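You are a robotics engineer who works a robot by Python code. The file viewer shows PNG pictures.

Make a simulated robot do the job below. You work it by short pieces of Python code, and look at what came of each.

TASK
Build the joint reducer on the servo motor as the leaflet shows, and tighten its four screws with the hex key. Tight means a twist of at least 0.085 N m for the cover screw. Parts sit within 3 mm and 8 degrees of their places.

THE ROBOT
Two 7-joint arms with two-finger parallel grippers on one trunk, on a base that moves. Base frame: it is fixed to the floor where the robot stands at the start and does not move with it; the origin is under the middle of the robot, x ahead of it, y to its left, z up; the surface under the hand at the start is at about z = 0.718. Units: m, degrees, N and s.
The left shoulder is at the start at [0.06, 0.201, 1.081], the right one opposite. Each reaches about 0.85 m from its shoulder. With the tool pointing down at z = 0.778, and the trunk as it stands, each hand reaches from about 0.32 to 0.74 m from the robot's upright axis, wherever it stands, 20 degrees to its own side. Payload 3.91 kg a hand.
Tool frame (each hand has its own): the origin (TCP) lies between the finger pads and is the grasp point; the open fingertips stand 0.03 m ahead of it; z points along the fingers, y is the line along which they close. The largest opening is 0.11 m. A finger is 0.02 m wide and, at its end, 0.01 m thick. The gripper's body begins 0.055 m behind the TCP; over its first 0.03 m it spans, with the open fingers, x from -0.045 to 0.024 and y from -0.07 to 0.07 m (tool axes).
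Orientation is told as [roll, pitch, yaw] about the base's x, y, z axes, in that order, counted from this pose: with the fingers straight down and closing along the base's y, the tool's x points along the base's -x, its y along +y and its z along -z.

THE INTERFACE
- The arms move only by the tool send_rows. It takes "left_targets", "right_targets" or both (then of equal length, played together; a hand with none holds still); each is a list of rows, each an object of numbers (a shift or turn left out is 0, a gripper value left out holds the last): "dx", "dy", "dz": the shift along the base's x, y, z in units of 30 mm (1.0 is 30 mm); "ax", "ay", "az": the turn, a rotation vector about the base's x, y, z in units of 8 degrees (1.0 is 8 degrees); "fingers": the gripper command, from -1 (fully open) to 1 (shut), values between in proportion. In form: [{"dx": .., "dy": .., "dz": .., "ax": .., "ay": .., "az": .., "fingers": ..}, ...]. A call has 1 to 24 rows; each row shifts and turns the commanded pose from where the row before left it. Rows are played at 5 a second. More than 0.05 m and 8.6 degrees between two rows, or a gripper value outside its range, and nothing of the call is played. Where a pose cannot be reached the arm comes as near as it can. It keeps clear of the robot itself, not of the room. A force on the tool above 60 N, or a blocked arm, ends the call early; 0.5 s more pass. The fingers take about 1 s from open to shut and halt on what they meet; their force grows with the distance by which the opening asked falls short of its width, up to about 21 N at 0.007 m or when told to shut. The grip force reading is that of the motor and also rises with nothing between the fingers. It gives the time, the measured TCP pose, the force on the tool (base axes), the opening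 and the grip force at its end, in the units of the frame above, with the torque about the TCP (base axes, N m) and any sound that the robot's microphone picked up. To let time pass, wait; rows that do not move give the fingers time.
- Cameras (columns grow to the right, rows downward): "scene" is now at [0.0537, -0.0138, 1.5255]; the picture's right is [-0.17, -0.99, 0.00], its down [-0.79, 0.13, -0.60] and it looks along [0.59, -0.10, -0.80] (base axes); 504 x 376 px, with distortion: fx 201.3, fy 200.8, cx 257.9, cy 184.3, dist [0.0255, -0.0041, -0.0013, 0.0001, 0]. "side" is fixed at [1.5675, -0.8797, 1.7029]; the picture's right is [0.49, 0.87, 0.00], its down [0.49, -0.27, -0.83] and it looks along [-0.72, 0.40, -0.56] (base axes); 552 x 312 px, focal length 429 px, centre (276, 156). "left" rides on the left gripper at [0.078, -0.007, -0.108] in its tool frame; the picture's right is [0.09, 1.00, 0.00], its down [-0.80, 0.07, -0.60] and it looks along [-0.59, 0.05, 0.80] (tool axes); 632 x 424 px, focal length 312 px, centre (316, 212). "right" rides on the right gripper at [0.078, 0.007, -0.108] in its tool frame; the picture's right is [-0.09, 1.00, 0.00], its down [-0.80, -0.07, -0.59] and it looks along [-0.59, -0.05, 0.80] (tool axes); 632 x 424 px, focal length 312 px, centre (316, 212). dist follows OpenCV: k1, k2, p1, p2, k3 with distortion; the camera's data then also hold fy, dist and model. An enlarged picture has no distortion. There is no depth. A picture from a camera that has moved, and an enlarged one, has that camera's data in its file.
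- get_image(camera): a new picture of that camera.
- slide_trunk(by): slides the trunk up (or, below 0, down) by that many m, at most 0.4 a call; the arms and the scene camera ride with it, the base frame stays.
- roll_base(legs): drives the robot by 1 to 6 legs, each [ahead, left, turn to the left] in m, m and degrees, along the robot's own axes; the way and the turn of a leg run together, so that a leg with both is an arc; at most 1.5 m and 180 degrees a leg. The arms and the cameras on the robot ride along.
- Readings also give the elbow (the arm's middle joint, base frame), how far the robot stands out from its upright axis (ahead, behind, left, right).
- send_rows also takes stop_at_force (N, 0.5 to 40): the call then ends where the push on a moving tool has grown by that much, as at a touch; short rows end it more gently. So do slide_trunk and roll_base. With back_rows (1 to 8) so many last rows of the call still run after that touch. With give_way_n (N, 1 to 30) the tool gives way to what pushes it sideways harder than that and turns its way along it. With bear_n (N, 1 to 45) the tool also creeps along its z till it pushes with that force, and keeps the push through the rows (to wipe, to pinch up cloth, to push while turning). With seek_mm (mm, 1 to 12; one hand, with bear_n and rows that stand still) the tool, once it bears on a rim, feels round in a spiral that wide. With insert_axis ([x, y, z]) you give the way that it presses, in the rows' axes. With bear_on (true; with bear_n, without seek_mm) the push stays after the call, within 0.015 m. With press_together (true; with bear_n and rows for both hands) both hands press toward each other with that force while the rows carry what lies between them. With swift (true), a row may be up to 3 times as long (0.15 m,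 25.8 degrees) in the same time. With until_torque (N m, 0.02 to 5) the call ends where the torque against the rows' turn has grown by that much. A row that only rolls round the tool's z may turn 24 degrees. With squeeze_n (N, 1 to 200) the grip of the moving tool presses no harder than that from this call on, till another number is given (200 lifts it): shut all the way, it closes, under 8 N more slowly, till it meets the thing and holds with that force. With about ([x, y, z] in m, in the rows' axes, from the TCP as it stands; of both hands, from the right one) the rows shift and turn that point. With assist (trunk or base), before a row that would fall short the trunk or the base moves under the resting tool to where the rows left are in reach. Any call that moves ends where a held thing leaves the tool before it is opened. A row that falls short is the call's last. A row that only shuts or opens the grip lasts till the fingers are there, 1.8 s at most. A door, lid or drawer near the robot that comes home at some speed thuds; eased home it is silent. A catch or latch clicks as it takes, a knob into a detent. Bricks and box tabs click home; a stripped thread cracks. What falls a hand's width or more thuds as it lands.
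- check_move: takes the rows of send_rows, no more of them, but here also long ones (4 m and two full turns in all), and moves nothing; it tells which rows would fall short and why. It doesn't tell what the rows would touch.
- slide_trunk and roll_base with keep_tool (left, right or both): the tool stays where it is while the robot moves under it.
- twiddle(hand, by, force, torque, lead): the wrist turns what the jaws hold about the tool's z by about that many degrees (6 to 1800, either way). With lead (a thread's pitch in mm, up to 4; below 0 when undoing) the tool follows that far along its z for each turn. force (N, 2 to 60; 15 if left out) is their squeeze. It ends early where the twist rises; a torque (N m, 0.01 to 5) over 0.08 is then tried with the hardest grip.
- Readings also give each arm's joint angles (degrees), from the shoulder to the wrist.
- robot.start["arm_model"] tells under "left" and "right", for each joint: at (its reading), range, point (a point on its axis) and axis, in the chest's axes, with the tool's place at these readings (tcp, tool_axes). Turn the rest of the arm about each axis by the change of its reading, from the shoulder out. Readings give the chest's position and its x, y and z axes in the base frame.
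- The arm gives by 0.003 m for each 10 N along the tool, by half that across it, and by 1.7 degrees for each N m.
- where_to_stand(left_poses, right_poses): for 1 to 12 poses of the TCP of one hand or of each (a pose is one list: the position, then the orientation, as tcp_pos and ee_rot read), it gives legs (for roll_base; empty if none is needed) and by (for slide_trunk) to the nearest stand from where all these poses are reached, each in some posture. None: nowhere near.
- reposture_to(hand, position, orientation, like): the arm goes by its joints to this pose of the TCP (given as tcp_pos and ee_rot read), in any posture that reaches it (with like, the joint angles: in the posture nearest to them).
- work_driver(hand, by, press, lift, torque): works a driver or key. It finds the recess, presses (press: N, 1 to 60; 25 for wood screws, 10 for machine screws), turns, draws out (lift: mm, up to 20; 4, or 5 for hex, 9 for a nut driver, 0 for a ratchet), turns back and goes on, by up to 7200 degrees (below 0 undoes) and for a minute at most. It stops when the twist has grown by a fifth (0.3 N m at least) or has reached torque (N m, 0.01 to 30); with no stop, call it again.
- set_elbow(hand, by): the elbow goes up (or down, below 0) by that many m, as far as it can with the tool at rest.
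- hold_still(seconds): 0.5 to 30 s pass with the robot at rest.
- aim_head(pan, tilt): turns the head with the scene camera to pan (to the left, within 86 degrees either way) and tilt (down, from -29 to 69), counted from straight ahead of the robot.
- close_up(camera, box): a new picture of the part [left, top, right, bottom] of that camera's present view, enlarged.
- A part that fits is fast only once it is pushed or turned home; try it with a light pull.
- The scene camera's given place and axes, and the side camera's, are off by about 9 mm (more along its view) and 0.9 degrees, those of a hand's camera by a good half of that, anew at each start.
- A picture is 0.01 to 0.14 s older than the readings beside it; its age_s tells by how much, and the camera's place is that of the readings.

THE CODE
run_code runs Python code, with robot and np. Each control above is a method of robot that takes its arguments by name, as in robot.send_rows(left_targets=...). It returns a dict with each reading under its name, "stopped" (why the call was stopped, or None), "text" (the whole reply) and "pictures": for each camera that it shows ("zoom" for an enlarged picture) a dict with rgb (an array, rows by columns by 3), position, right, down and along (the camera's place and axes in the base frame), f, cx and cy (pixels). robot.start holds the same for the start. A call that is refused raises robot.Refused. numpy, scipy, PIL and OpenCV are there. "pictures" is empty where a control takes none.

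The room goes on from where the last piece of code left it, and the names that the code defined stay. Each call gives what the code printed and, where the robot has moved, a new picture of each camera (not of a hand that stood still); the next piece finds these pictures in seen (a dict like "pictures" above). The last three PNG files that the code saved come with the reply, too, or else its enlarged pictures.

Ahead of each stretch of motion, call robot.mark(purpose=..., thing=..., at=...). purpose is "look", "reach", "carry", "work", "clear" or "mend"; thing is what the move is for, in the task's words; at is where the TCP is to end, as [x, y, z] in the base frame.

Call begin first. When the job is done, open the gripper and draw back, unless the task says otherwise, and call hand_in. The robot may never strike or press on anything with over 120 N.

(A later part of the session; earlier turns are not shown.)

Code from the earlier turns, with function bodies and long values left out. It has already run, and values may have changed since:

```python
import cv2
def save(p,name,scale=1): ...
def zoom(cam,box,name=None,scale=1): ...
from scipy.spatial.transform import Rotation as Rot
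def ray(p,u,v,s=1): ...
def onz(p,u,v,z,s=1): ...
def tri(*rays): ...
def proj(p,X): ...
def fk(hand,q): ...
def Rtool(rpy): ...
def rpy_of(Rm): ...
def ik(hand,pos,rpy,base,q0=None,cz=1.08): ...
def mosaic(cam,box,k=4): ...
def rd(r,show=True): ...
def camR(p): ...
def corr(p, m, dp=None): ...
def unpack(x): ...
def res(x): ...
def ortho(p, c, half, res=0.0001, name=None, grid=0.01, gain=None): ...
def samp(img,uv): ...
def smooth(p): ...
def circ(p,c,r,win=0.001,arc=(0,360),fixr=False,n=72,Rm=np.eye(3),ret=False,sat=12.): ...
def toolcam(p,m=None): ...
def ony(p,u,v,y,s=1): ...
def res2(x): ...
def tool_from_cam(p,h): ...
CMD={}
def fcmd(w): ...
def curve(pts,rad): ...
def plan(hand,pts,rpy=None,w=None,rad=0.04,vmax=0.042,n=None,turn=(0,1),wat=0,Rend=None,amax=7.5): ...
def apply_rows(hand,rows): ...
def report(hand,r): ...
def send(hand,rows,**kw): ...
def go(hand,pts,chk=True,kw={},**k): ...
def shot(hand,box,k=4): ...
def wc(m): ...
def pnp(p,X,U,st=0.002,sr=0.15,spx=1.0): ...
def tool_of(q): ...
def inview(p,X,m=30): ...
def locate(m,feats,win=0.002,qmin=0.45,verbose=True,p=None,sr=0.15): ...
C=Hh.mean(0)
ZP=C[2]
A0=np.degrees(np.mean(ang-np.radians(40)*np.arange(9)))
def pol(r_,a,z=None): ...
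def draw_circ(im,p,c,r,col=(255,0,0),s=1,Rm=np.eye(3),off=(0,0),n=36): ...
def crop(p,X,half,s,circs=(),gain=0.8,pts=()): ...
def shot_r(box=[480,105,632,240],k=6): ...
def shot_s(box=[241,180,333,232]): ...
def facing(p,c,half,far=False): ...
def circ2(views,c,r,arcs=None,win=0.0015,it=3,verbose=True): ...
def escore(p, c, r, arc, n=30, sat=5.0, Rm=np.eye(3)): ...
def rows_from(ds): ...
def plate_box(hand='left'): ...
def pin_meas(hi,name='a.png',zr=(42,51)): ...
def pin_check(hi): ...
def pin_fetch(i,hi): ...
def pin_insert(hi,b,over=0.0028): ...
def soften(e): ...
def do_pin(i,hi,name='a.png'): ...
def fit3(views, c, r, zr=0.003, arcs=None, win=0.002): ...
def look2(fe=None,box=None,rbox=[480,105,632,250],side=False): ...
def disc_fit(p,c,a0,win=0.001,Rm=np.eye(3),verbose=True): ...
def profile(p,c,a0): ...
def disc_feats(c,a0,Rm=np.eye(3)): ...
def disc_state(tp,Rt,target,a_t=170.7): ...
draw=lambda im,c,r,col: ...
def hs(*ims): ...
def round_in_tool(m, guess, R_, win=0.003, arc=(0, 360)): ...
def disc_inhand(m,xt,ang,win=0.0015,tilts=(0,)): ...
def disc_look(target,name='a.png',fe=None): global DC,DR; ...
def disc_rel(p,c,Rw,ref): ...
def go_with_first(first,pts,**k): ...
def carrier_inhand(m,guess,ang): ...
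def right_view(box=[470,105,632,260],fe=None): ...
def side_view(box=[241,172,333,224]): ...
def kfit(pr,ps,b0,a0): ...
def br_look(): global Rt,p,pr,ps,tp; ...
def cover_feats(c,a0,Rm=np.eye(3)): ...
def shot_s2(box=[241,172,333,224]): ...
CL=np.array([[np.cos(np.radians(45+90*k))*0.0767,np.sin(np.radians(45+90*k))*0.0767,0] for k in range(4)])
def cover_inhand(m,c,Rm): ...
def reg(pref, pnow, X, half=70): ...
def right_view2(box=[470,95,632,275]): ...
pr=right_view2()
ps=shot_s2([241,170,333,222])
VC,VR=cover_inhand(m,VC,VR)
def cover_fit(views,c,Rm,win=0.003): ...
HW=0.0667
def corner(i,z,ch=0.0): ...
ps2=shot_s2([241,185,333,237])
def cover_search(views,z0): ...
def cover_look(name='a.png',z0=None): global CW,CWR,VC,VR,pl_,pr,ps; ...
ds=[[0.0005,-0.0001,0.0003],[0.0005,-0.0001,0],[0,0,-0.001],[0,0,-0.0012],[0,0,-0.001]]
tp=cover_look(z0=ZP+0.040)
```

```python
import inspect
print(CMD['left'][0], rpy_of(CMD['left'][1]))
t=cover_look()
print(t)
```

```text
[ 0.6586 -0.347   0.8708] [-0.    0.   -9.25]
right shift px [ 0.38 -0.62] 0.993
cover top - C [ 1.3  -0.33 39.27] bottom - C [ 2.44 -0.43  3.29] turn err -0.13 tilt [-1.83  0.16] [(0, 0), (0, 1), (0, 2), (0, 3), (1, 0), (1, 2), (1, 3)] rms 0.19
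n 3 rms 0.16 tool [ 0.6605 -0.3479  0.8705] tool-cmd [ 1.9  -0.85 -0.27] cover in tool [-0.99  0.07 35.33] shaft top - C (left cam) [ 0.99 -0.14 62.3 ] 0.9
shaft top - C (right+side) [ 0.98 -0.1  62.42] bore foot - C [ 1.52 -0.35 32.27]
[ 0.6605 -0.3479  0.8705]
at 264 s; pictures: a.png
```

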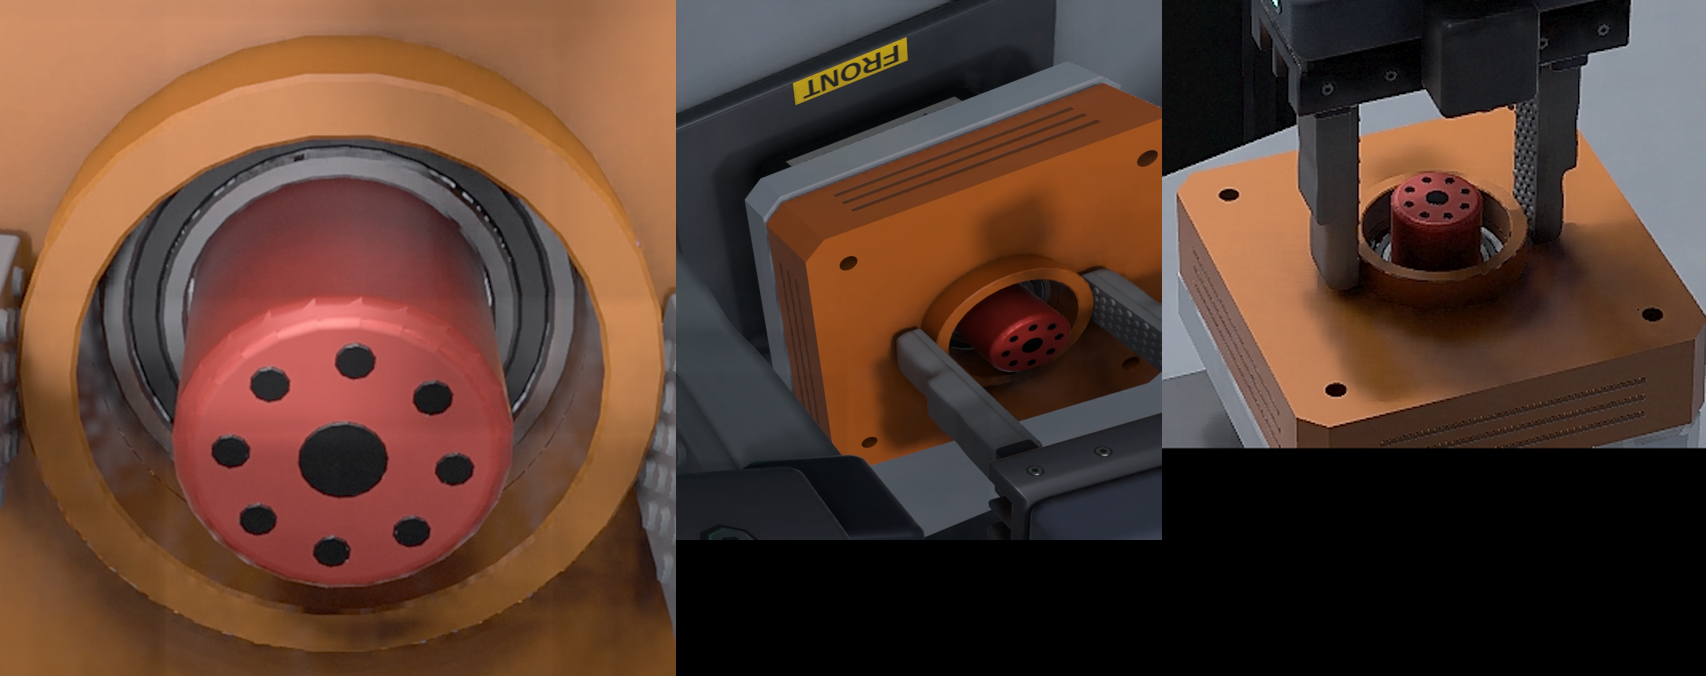

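```python
robot.mark(purpose="carry", thing="orange cover onto the motor plate", at=[0.6577,-0.3468,0.866])
r=send('left',rows_from([[-0.0006,0.00015,-0.0004],[-0.0004,0.0001,-0.0008],[0,0,-0.0006]]),stop_at_force=6)
t=cover_look(z0=ZP+0.037)
```

```text
t=265.2 left cmd [ 0.6576 -0.3468  0.869 ] tcp-cmd [-0.9  1.4 -0.9]  rot [0.1, 0.2, -9.4] F [-0.3, -0.6, -8.2] T [0.02, 0.02, -0.01] open 0.0596 20.6 | stopped: None
    ["left joints allow a turn about the tool's z of: [230.0, -170.0]"]
right shift px [ 0.41 -0.52] 0.99
cover top - C [ 1.   -0.41 38.88] bottom - C [ 2.16 -0.55  2.9 ] turn err -0.15 tilt [-1.84  0.22] [(0, 0), (0, 1), (0, 2), (0, 3), (1, 0), (1, 2), (1, 3)] rms 0.18
n 3 rms 0.15 tool [ 0.6601 -0.3479  0.8702] tool-cmd [ 2.55 -1.14  1.2 ] cover in tool [-0.99  0.06 35.39] shaft top - C (left cam) [ 0.89 -0.12 62.3 ] 0.9
shaft top - C (right+side) [ 0.86 -0.07 62.31] bore foot - C [ 1.23 -0.44 31.89]
at 265 s; pictures: scene, side, a.png
```

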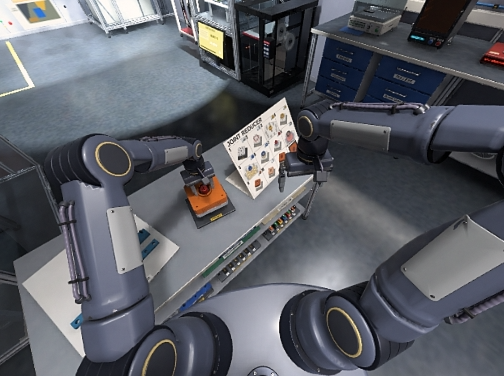

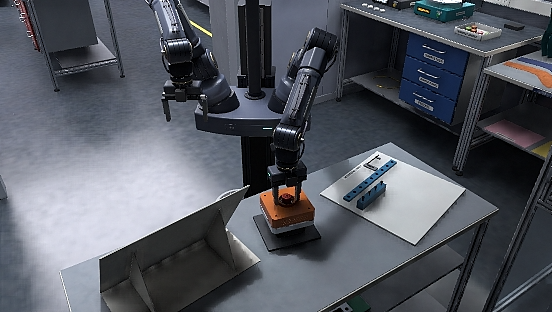

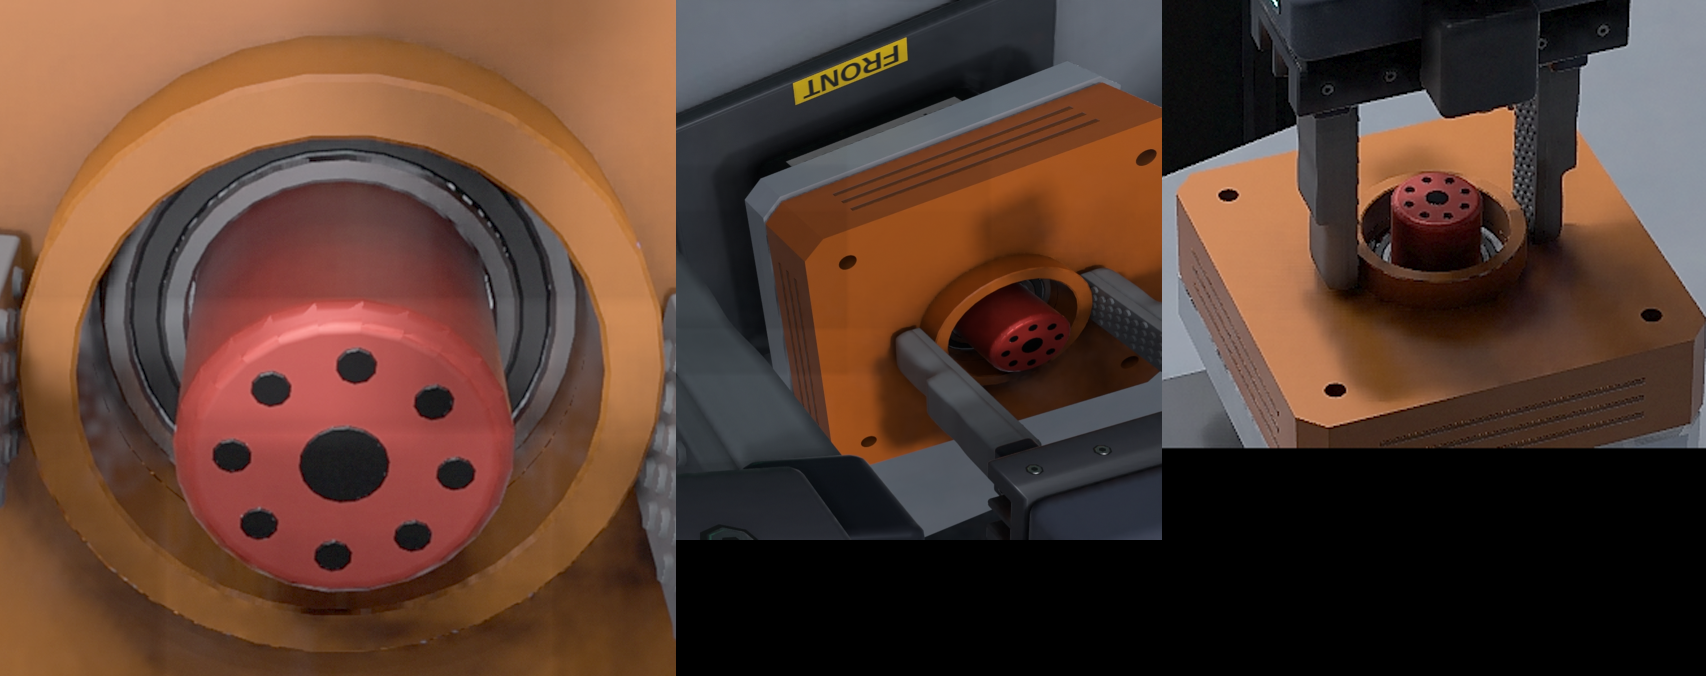

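```python
r=send('left',rows_from([[-0.0005,0.0002,-0.0006],[-0.0002,0.0001,-0.0008],[0,0,-0.0006]]),stop_at_force=6)
t=cover_look(z0=ZP+0.037)
```

```text
t=266.1 left cmd [ 0.6569 -0.3465  0.867 ] tcp-cmd [-0.3  2.1 -0.8]  rot [0.0, 0.3, -9.4] F [0.2, -0.4, -8.0] T [-0.05, 0.01, 0.03] open 0.0596 20.9 | stopped: None
    ["left joints allow a turn about the tool's z of: [230.0, -170.0]"]
right shift px [ 0.37 -0.51] 0.99
cover top - C [ 0.08  0.62 36.2 ] bottom - C [0.59 0.53 0.2 ] turn err -0.04 tilt [-0.81  0.14] [(0, 0), (0, 1), (0, 2), (0, 3), (1, 0), (1, 2), (1, 3)] rms 0.19
n 2 rms 0.1 tool [ 0.6595 -0.3469  0.8673] tool-cmd [ 2.58 -0.36  0.38] cover in tool [-0.9   0.04 35.25] shaft top - C (left cam) [ 0.77  0.08 62.3 ] 0.92
shaft top - C (right+side) [ 0.68  0.12 62.34] bore foot - C [ 0.18  0.61 29.2 ]
at 266 s; pictures: scene, side, a.png
```

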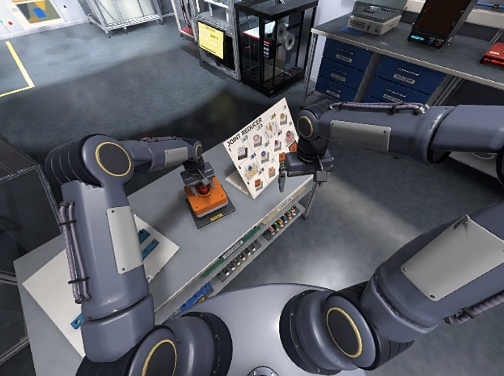

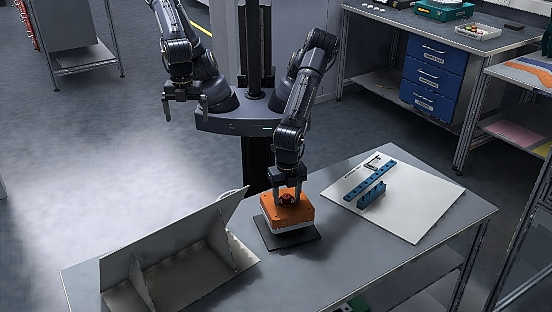

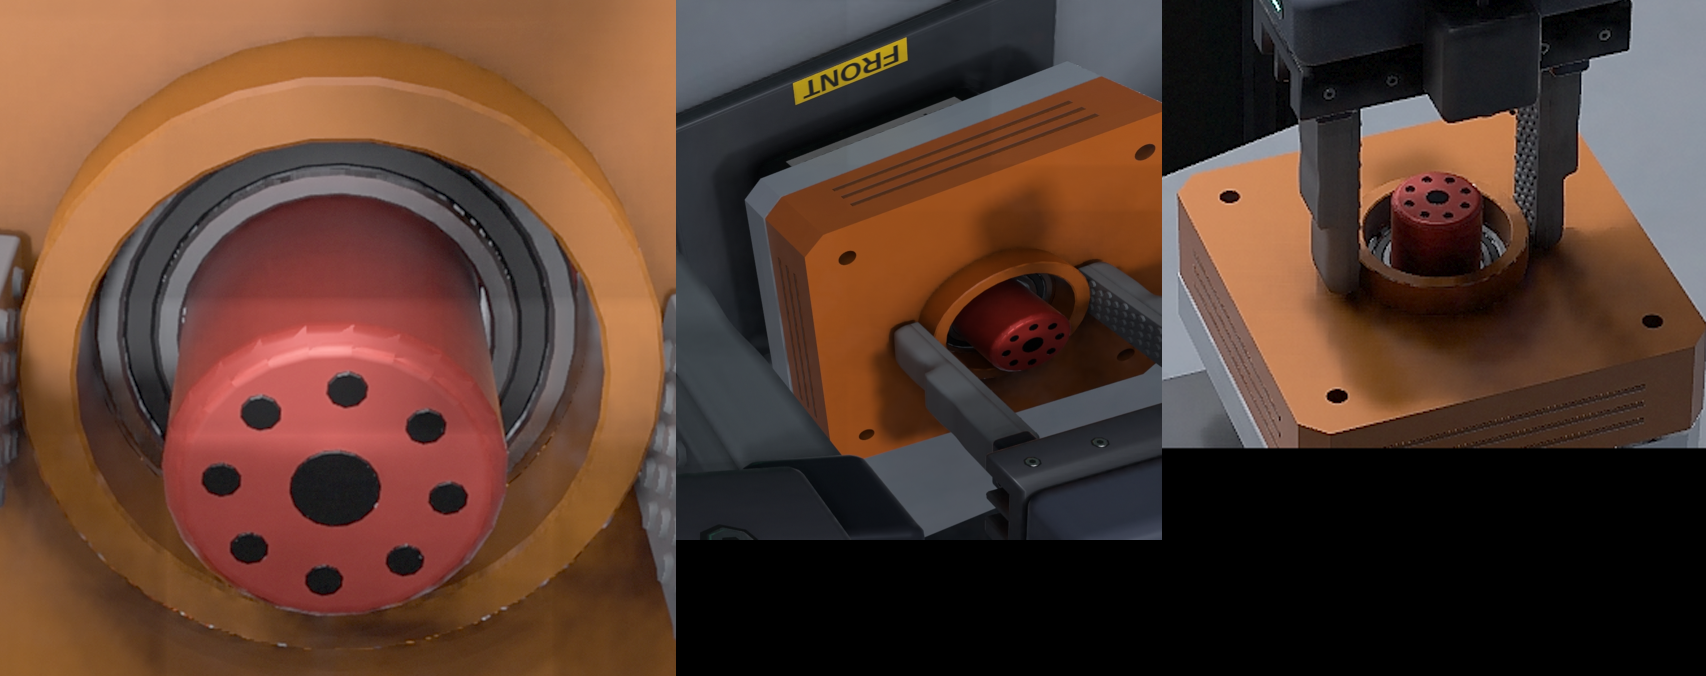

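```python
r=send('left',rows_from([[0,-0.0004,-0.0005],[0,0,-0.001],[0,0,-0.001],[0,0,-0.0005]]),stop_at_force=9)
t=cover_look(z0=ZP+0.036)
```

```text
t=267.8 left cmd [ 0.6569 -0.3469  0.864 ] tcp-cmd [-0.4  2.2  1.9]  rot [0.0, 0.2, -9.4] F [-1.4, 0.8, -5.7] T [-0.03, -0.02, 0.02] open 0.0596 20.8 | stopped: stopped in row 4 (left hand): the force on the tool changed by as much as was asked; the commanded pose now lies on the row's line, as far along as the tool got
    ["left joints allow a turn about the tool's z of: [230.0, -170.0]", "stopped in row 4 (left hand): the force on the tool changed by as much as was asked; the commanded pose now lies on the row's line, as far along as the tool got"]
right shift px [ 0.93 -1.43] 0.99
cover top - C [-0.05  0.45 36.08] bottom - C [0.32 0.43 0.08] turn err -0.0 tilt [-0.58  0.03] [(0, 0), (0, 1), (0, 2), (0, 3), (1, 0), (1, 2), (1, 3)] rms 0.31
n 2 rms 0.09 tool [ 0.6593 -0.3471  0.8673] tool-cmd [ 2.44 -0.16  3.29] cover in tool [-0.86  0.04 35.28] shaft top - C (left cam) [ 0.83  0.18 62.3 ] 0.92
shaft top - C (right+side) [ 0.77  0.15 62.47] bore foot - C [ 0.03  0.45 29.08]
at 268 s; pictures: scene, side, a.png
```

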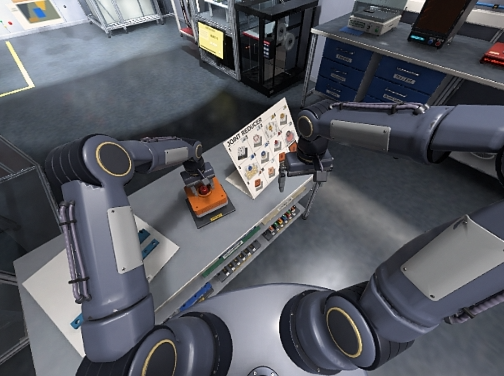

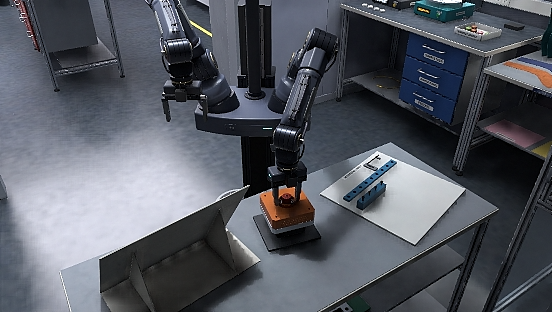

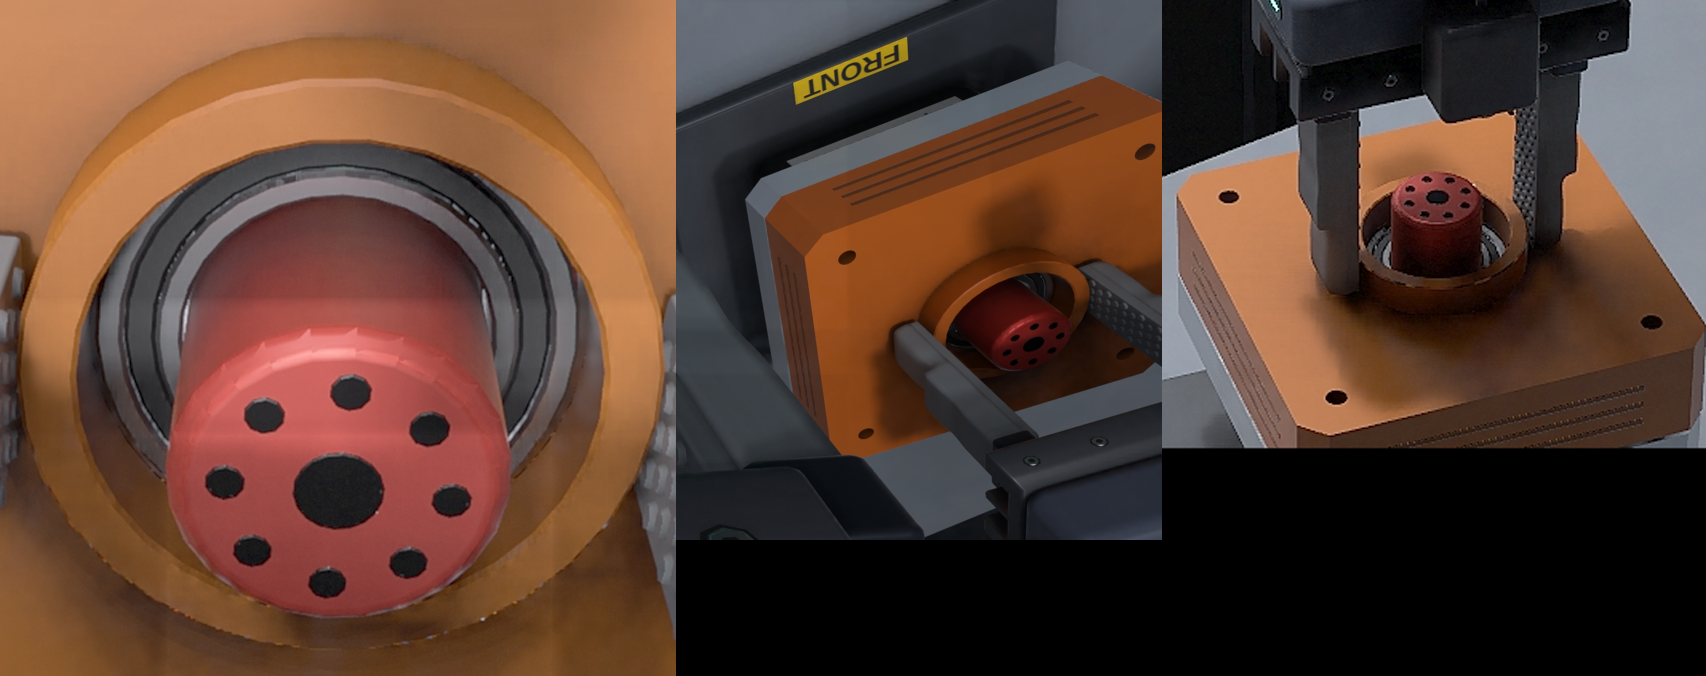

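```python
psb=shot_s2([241,185,333,237])
a=hs(crop(pr,corner(0,ZP,0.005),70,4.5),crop(pr,corner(3,ZP,0.005),70,4.5),crop(psb,corner(1,ZP,0.005),70,4.5,gain=0.6))
b=hs(crop(psb,corner(0,ZP,0.005),70,4.5,gain=0.6),crop(psb,corner(2,ZP,0.005),70,4.5,gain=0.6),crop(pr,corner(1,ZP,0.005),70,4.5))
save(np.vstack([a,b]),'a.png')
save(psb['rgb'],'b.png')
```

```text
at 268 s; pictures: a.png, b.png
```

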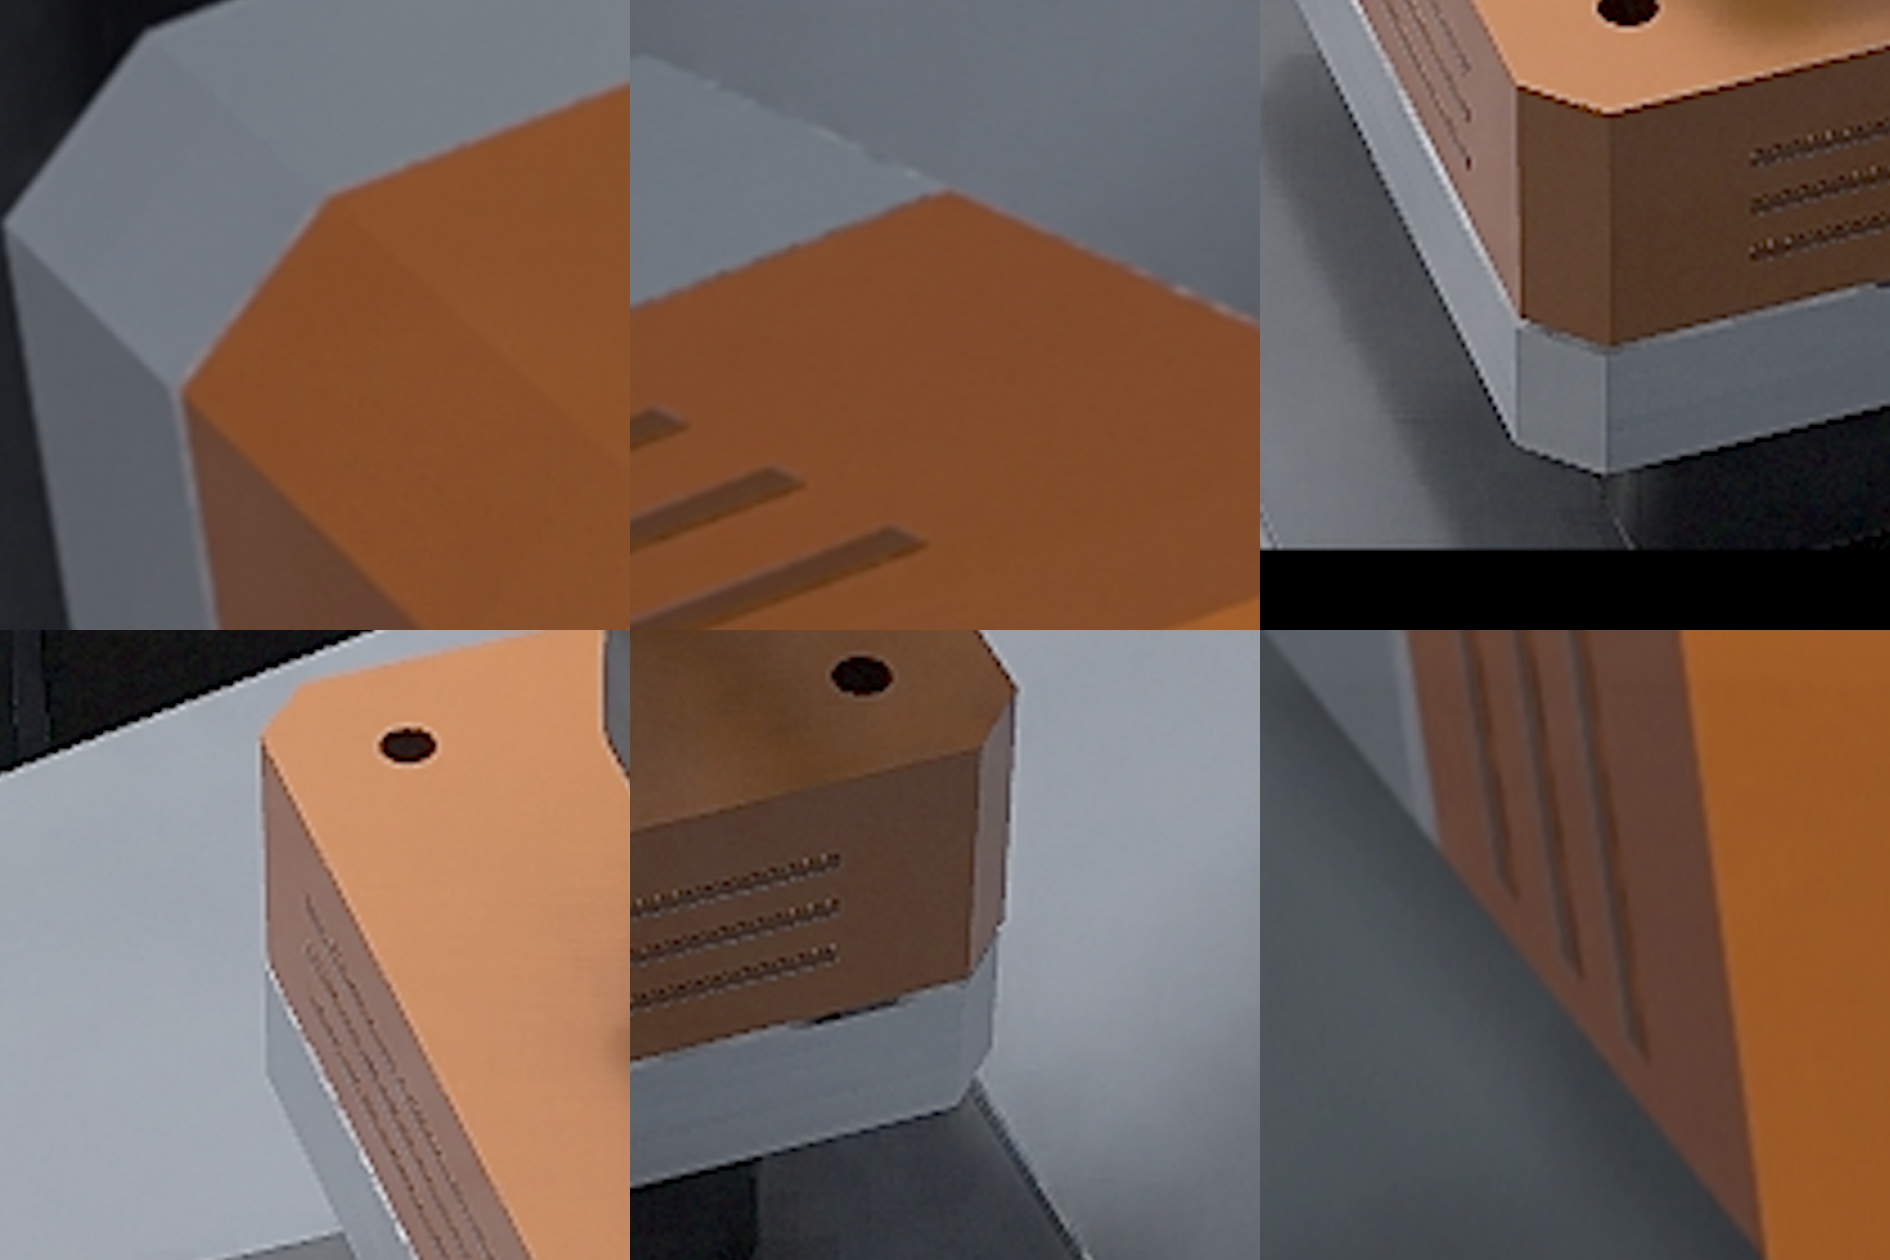

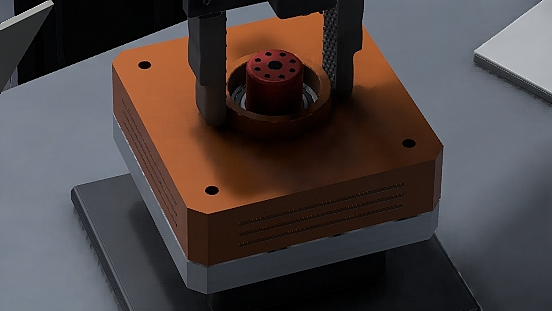

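```python
CMD['left'][0][2]=0.8668
r=send('left',rows_from([[0,-0.0005,0],[0,0,-0.001],[0,0,-0.0012],[0,0,-0.001],[0,0,0],[0,0,0]]))
t=cover_look(z0=ZP+0.036)
def corners_view():
    psb=shot_s2([241,185,333,237])
    a=hs(crop(pr,corner(0,ZP,0.005),70,4.5),crop(pr,corner(3,ZP,0.005),70,4.5),crop(psb,corner(1,ZP,0.005),70,4.5,gain=0.6))
    b=hs(crop(psb,corner(0,ZP,0.005),70,4.5,gain=0.6),crop(psb,corner(2,ZP,0.005),70,4.5,gain=0.6),crop(pr,corner(1,ZP,0.005),70,4.5))
    save(np.vstack([a,b]),'b.png')
corners_view()
```

```text
t=269.1 left cmd [ 0.6569 -0.3474  0.8636] tcp-cmd [-1.1 -0.4  1.3]  rot [0.0, 0.1, -9.4] F [1.8, -0.3, -3.4] T [-0.14, -0.01, 0.01] open 0.0596 20.9 | stopped: None
    ["left joints allow a turn about the tool's z of: [230.0, -170.0]"]
right shift px [ 0.21 -0.35] 0.99
cover top - C [-0.29 -0.6  35.23] bottom - C [-0.29 -0.63 -0.77] turn err -0.01 tilt [-0.01  0.05] [(0, 0), (0, 1), (0, 2), (0, 3), (1, 0), (1, 2), (1, 3)] rms 0.18
n 2 rms 0.0 tool [ 0.659  -0.3481  0.8665] tool-cmd [ 2.14 -0.72  2.91] cover in tool [-0.8   0.06 35.39] shaft top - C (left cam) [ 0.54 -0.17 62.3 ] 0.9
shaft top - C (right+side) [ 0.53 -0.16 62.41] bore foot - C [-0.29 -0.61 28.23]
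at 269 s; pictures: scene, side, a.png, b.png
```

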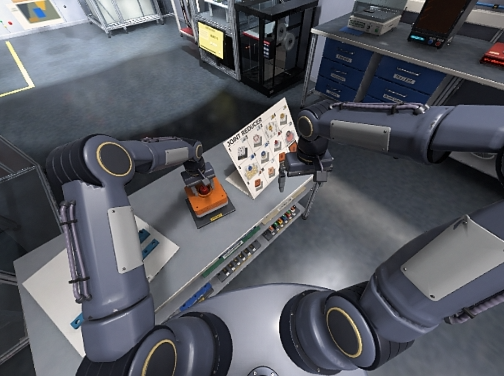

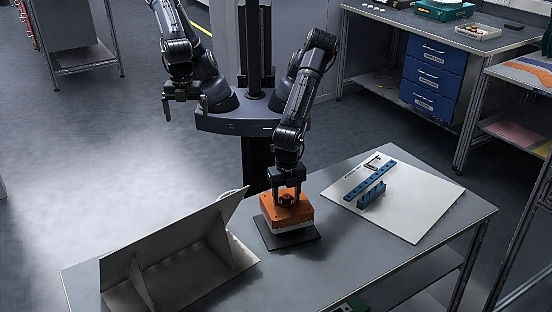

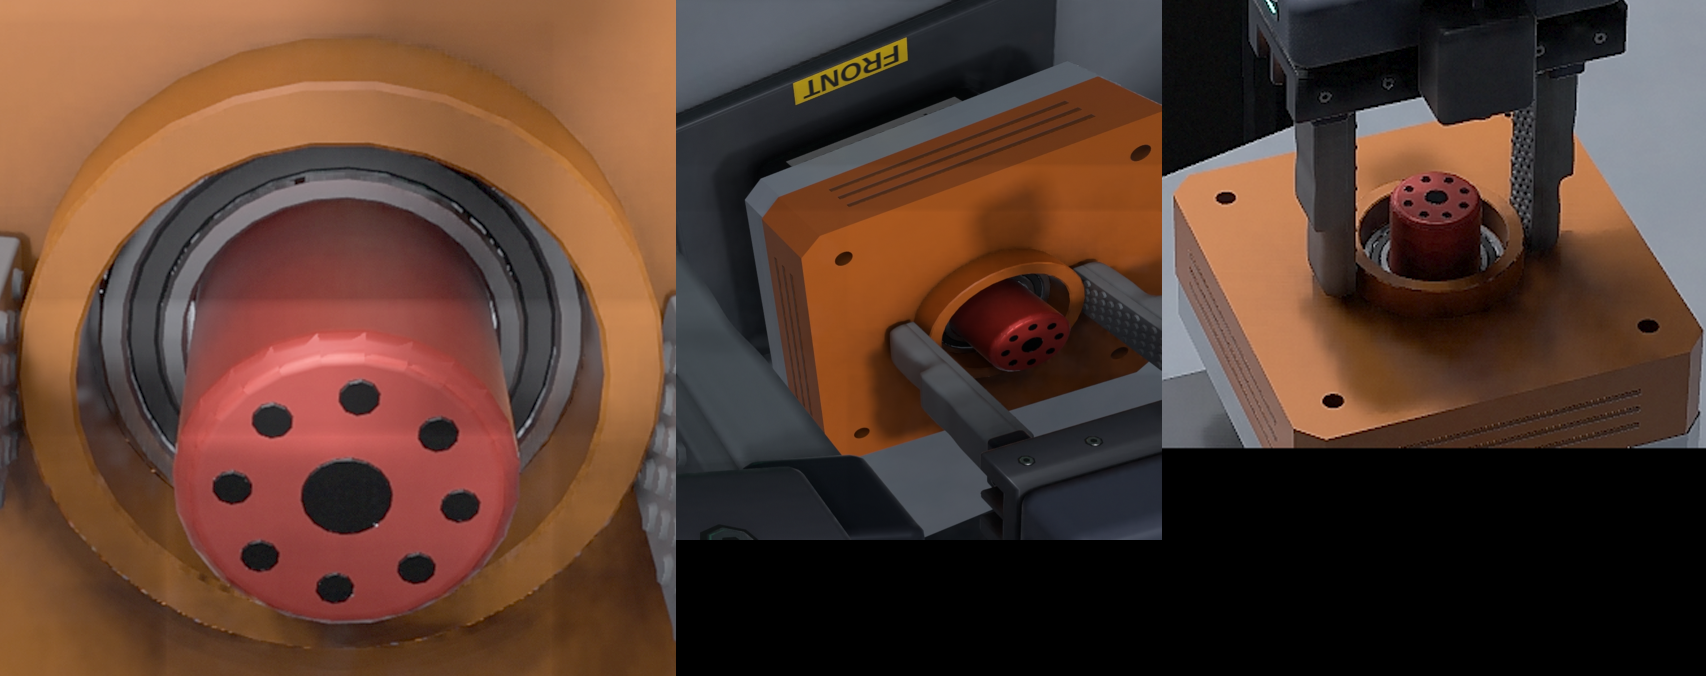

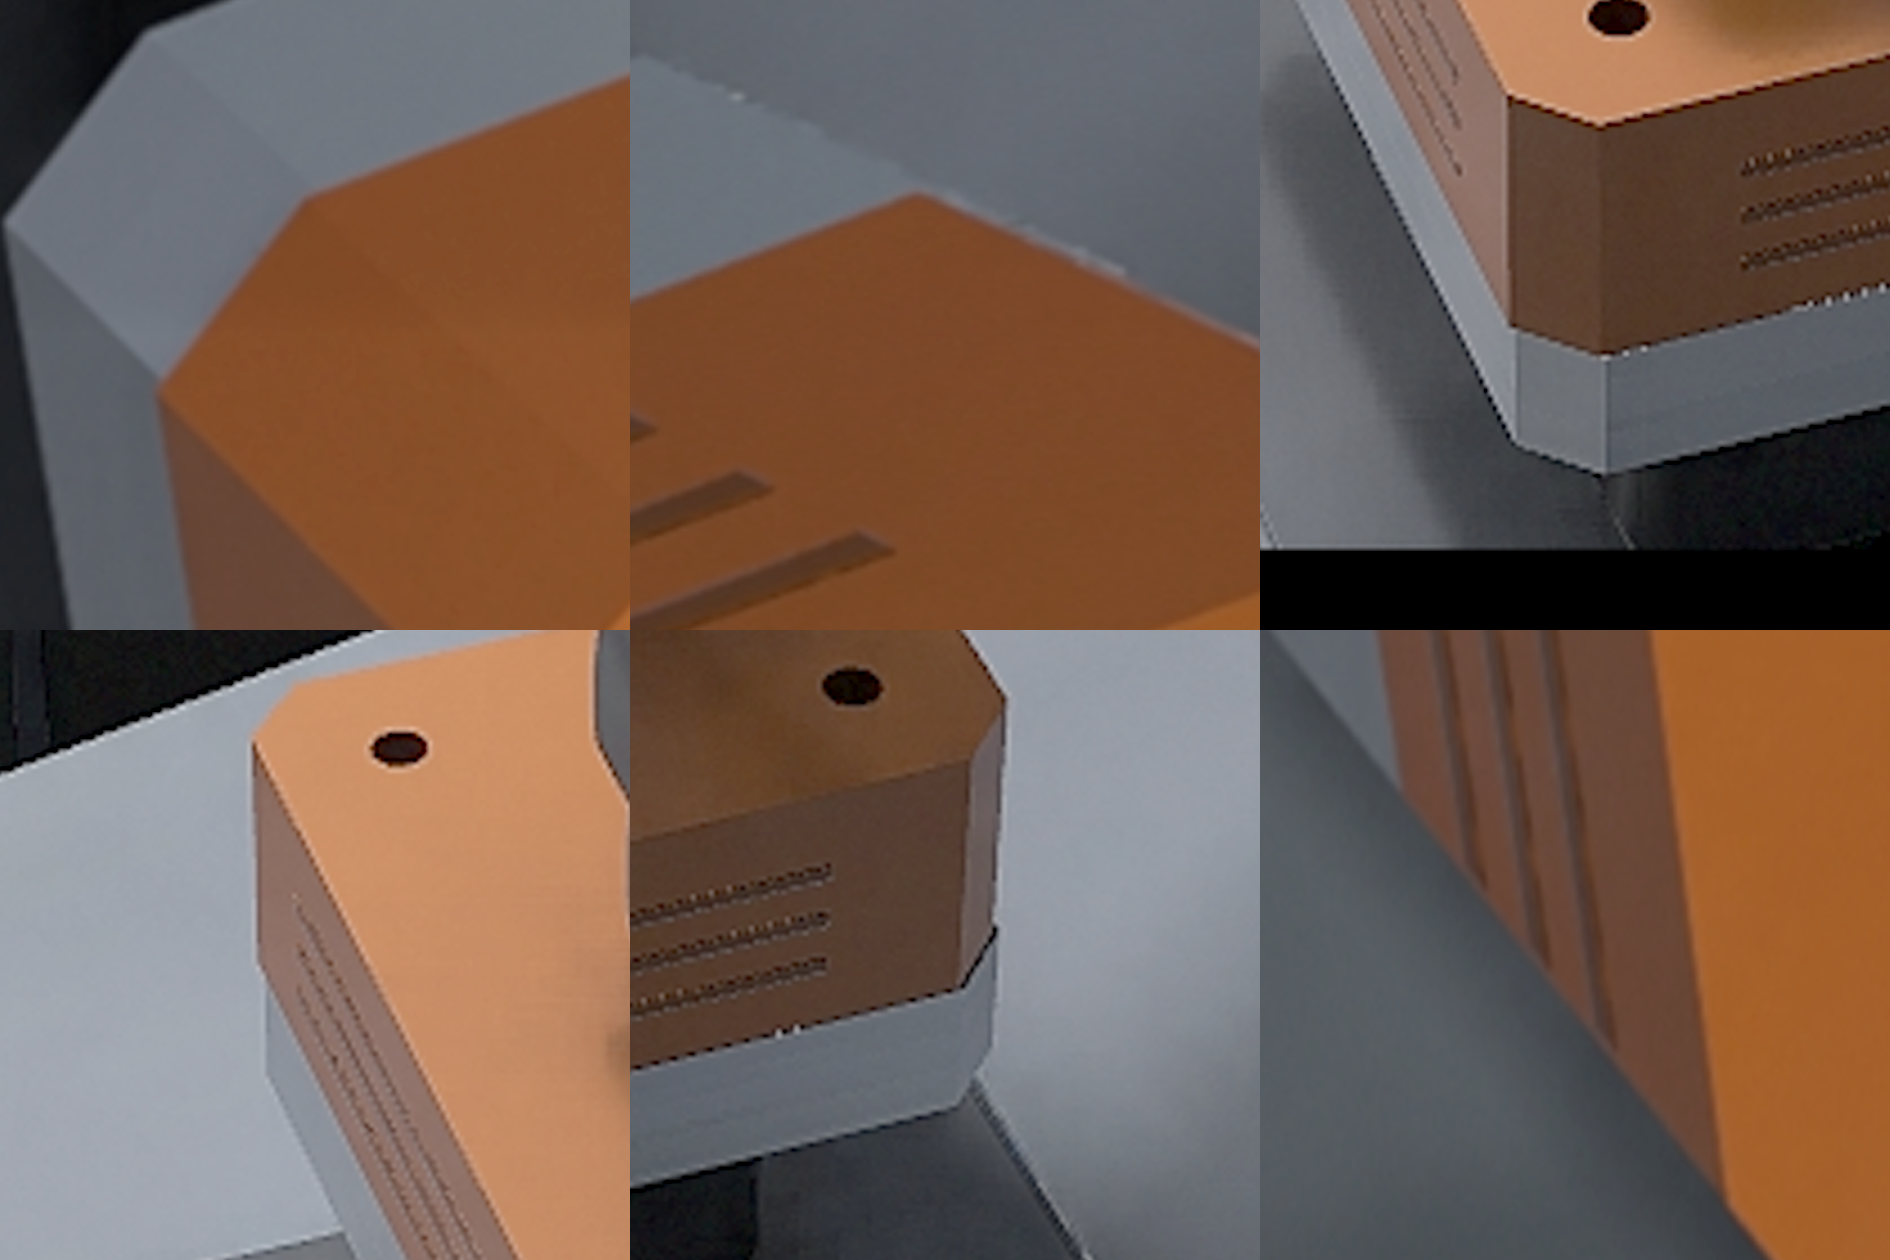

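```python
r=send('left',rows_from([[0.0002,0.0003,0],[0.0002,0.0003,0],[0,0,0],[0,0,0]]))
t=cover_look(z0=ZP+0.0353)
corners_view()
```

```text
t=270.0 left cmd [ 0.6573 -0.3468  0.8636] tcp-cmd [-1.7 -0.8  1.3]  rot [0.0, 0.1, -9.4] F [2.3, -1.9, -1.4] T [0.1, -0.03, 0.02] open 0.0596 21.2 | stopped: None
    ["left joints allow a turn about the tool's z of: [230.0, -170.0]"]
right shift px [ 0.86 -0.65] 0.992
cover top - C [-0.51 -0.5  35.21] bottom - C [-0.52 -0.52 -0.79] turn err 0.0 tilt [0.02 0.04] [(0, 0), (0, 1), (0, 2), (0, 3), (1, 0), (1, 2), (1, 3)] rms 0.19
n 2 rms 0.0 tool [ 0.6588 -0.348   0.8665] tool-cmd [ 1.49 -1.21  2.91] cover in tool [-0.8   0.06 35.41] shaft top - C (left cam) [ 0.43 -0.29 62.3 ] 0.94
shaft top - C (right+side) [ 0.39 -0.26 62.44] bore foot - C [-0.51 -0.5  28.21]
at 270 s; pictures: scene, side, a.png, b.png
```

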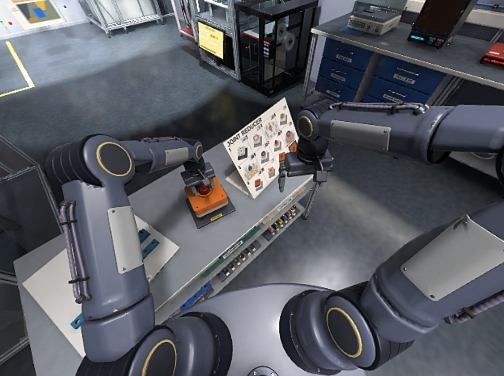

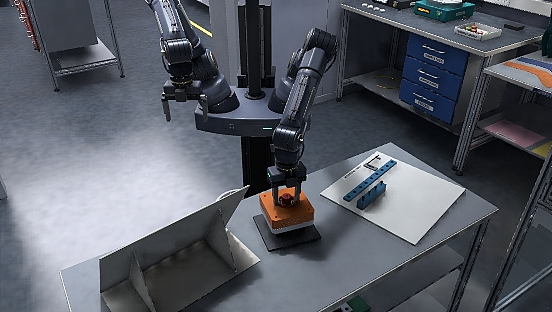

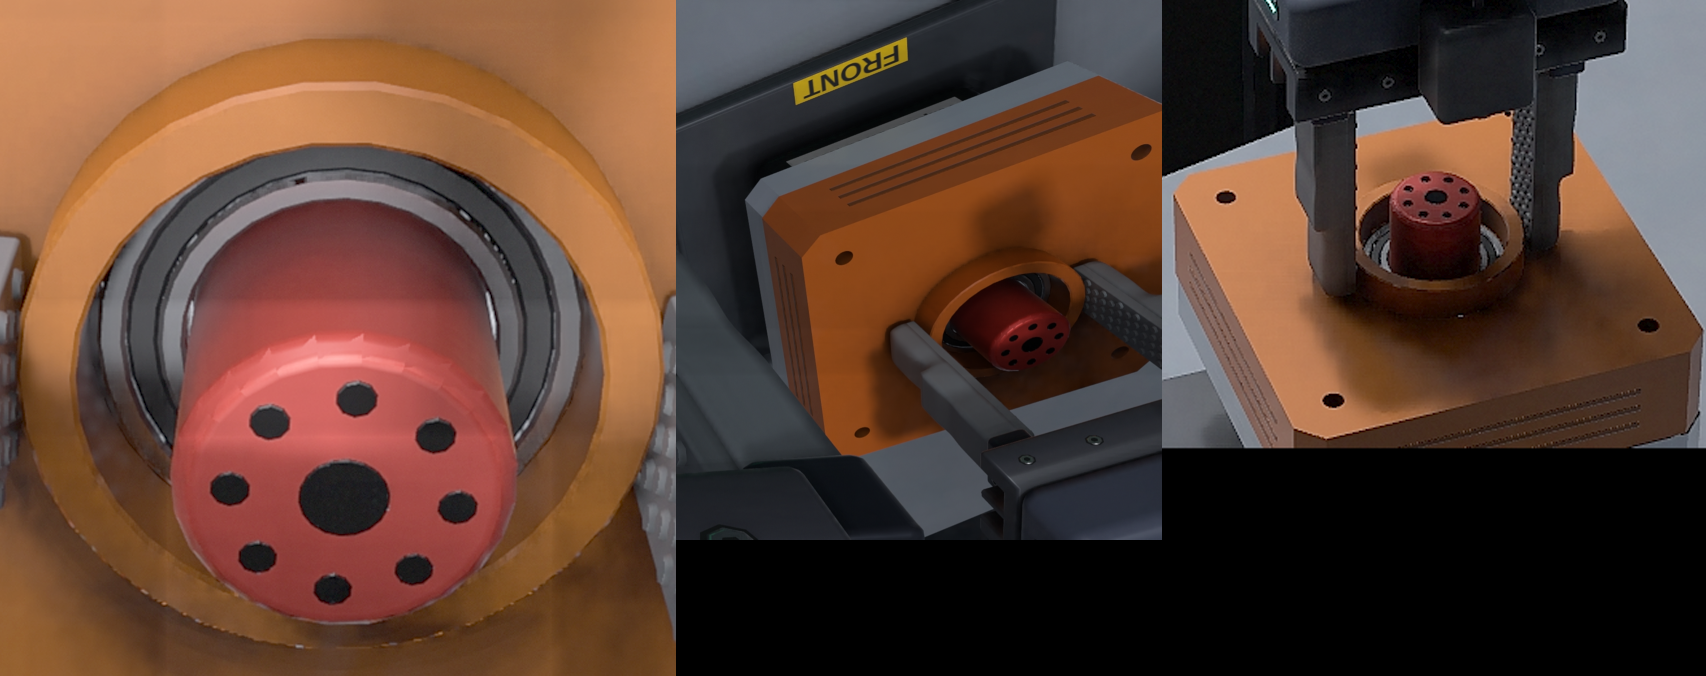

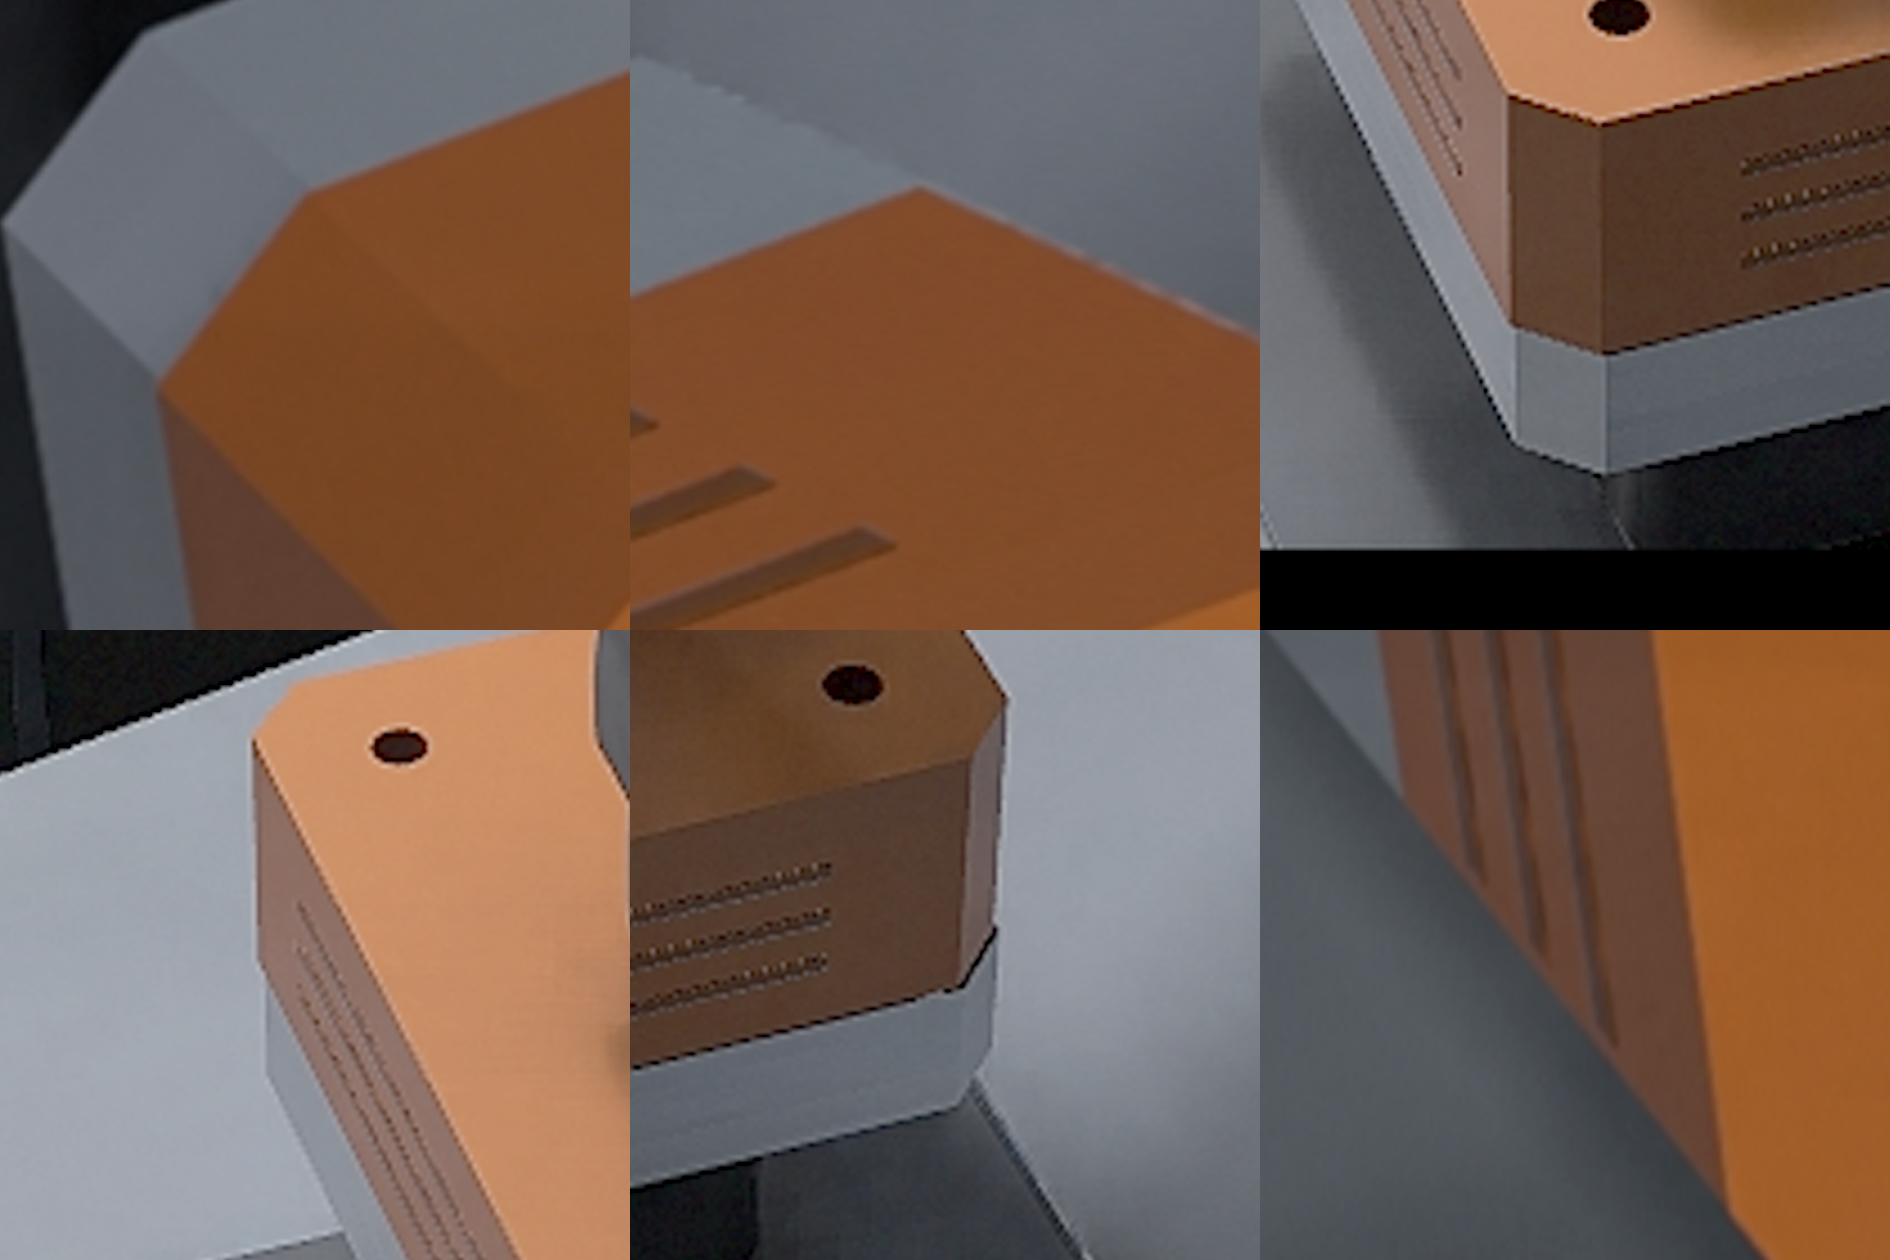

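```python
r=send('left',rows_from([[0.0004,0.0002,0],[0.0005,0.0001,0],[0,0,0],[0,0,0]]))
t=cover_look(z0=ZP+0.0353)
corners_view()
```

```text
t=270.9 left cmd [ 0.6582 -0.3465  0.8636] tcp-cmd [-2.7 -1.   1.3]  rot [0.0, 0.2, -9.4] F [-1.5, -1.8, 0.2] T [-0.02, -0.01, 0.03] open 0.0596 20.8 | stopped: None
    ["left joints allow a turn about the tool's z of: [230.0, -170.0]"]
right shift px [ 0.94 -0.24] 0.996
cover top - C [-0.61 -0.34 35.2 ] bottom - C [-0.62 -0.39 -0.8 ] turn err -0.02 tilt [0.02 0.07] [(0, 0), (0, 1), (0, 2), (0, 3), (1, 0), (1, 2), (1, 3)] rms 0.14
n 2 rms 0.0 tool [ 0.6587 -0.3479  0.8665] tool-cmd [ 0.54 -1.37  2.9 ] cover in tool [-0.81  0.07 35.41] shaft top - C (left cam) [ 0.32 -0.23 62.3 ] 0.92
shaft top - C (right+side) [ 0.28 -0.18 62.45] bore foot - C [-0.61 -0.35 28.2 ]
at 271 s; pictures: scene, side, a.png, b.png
```

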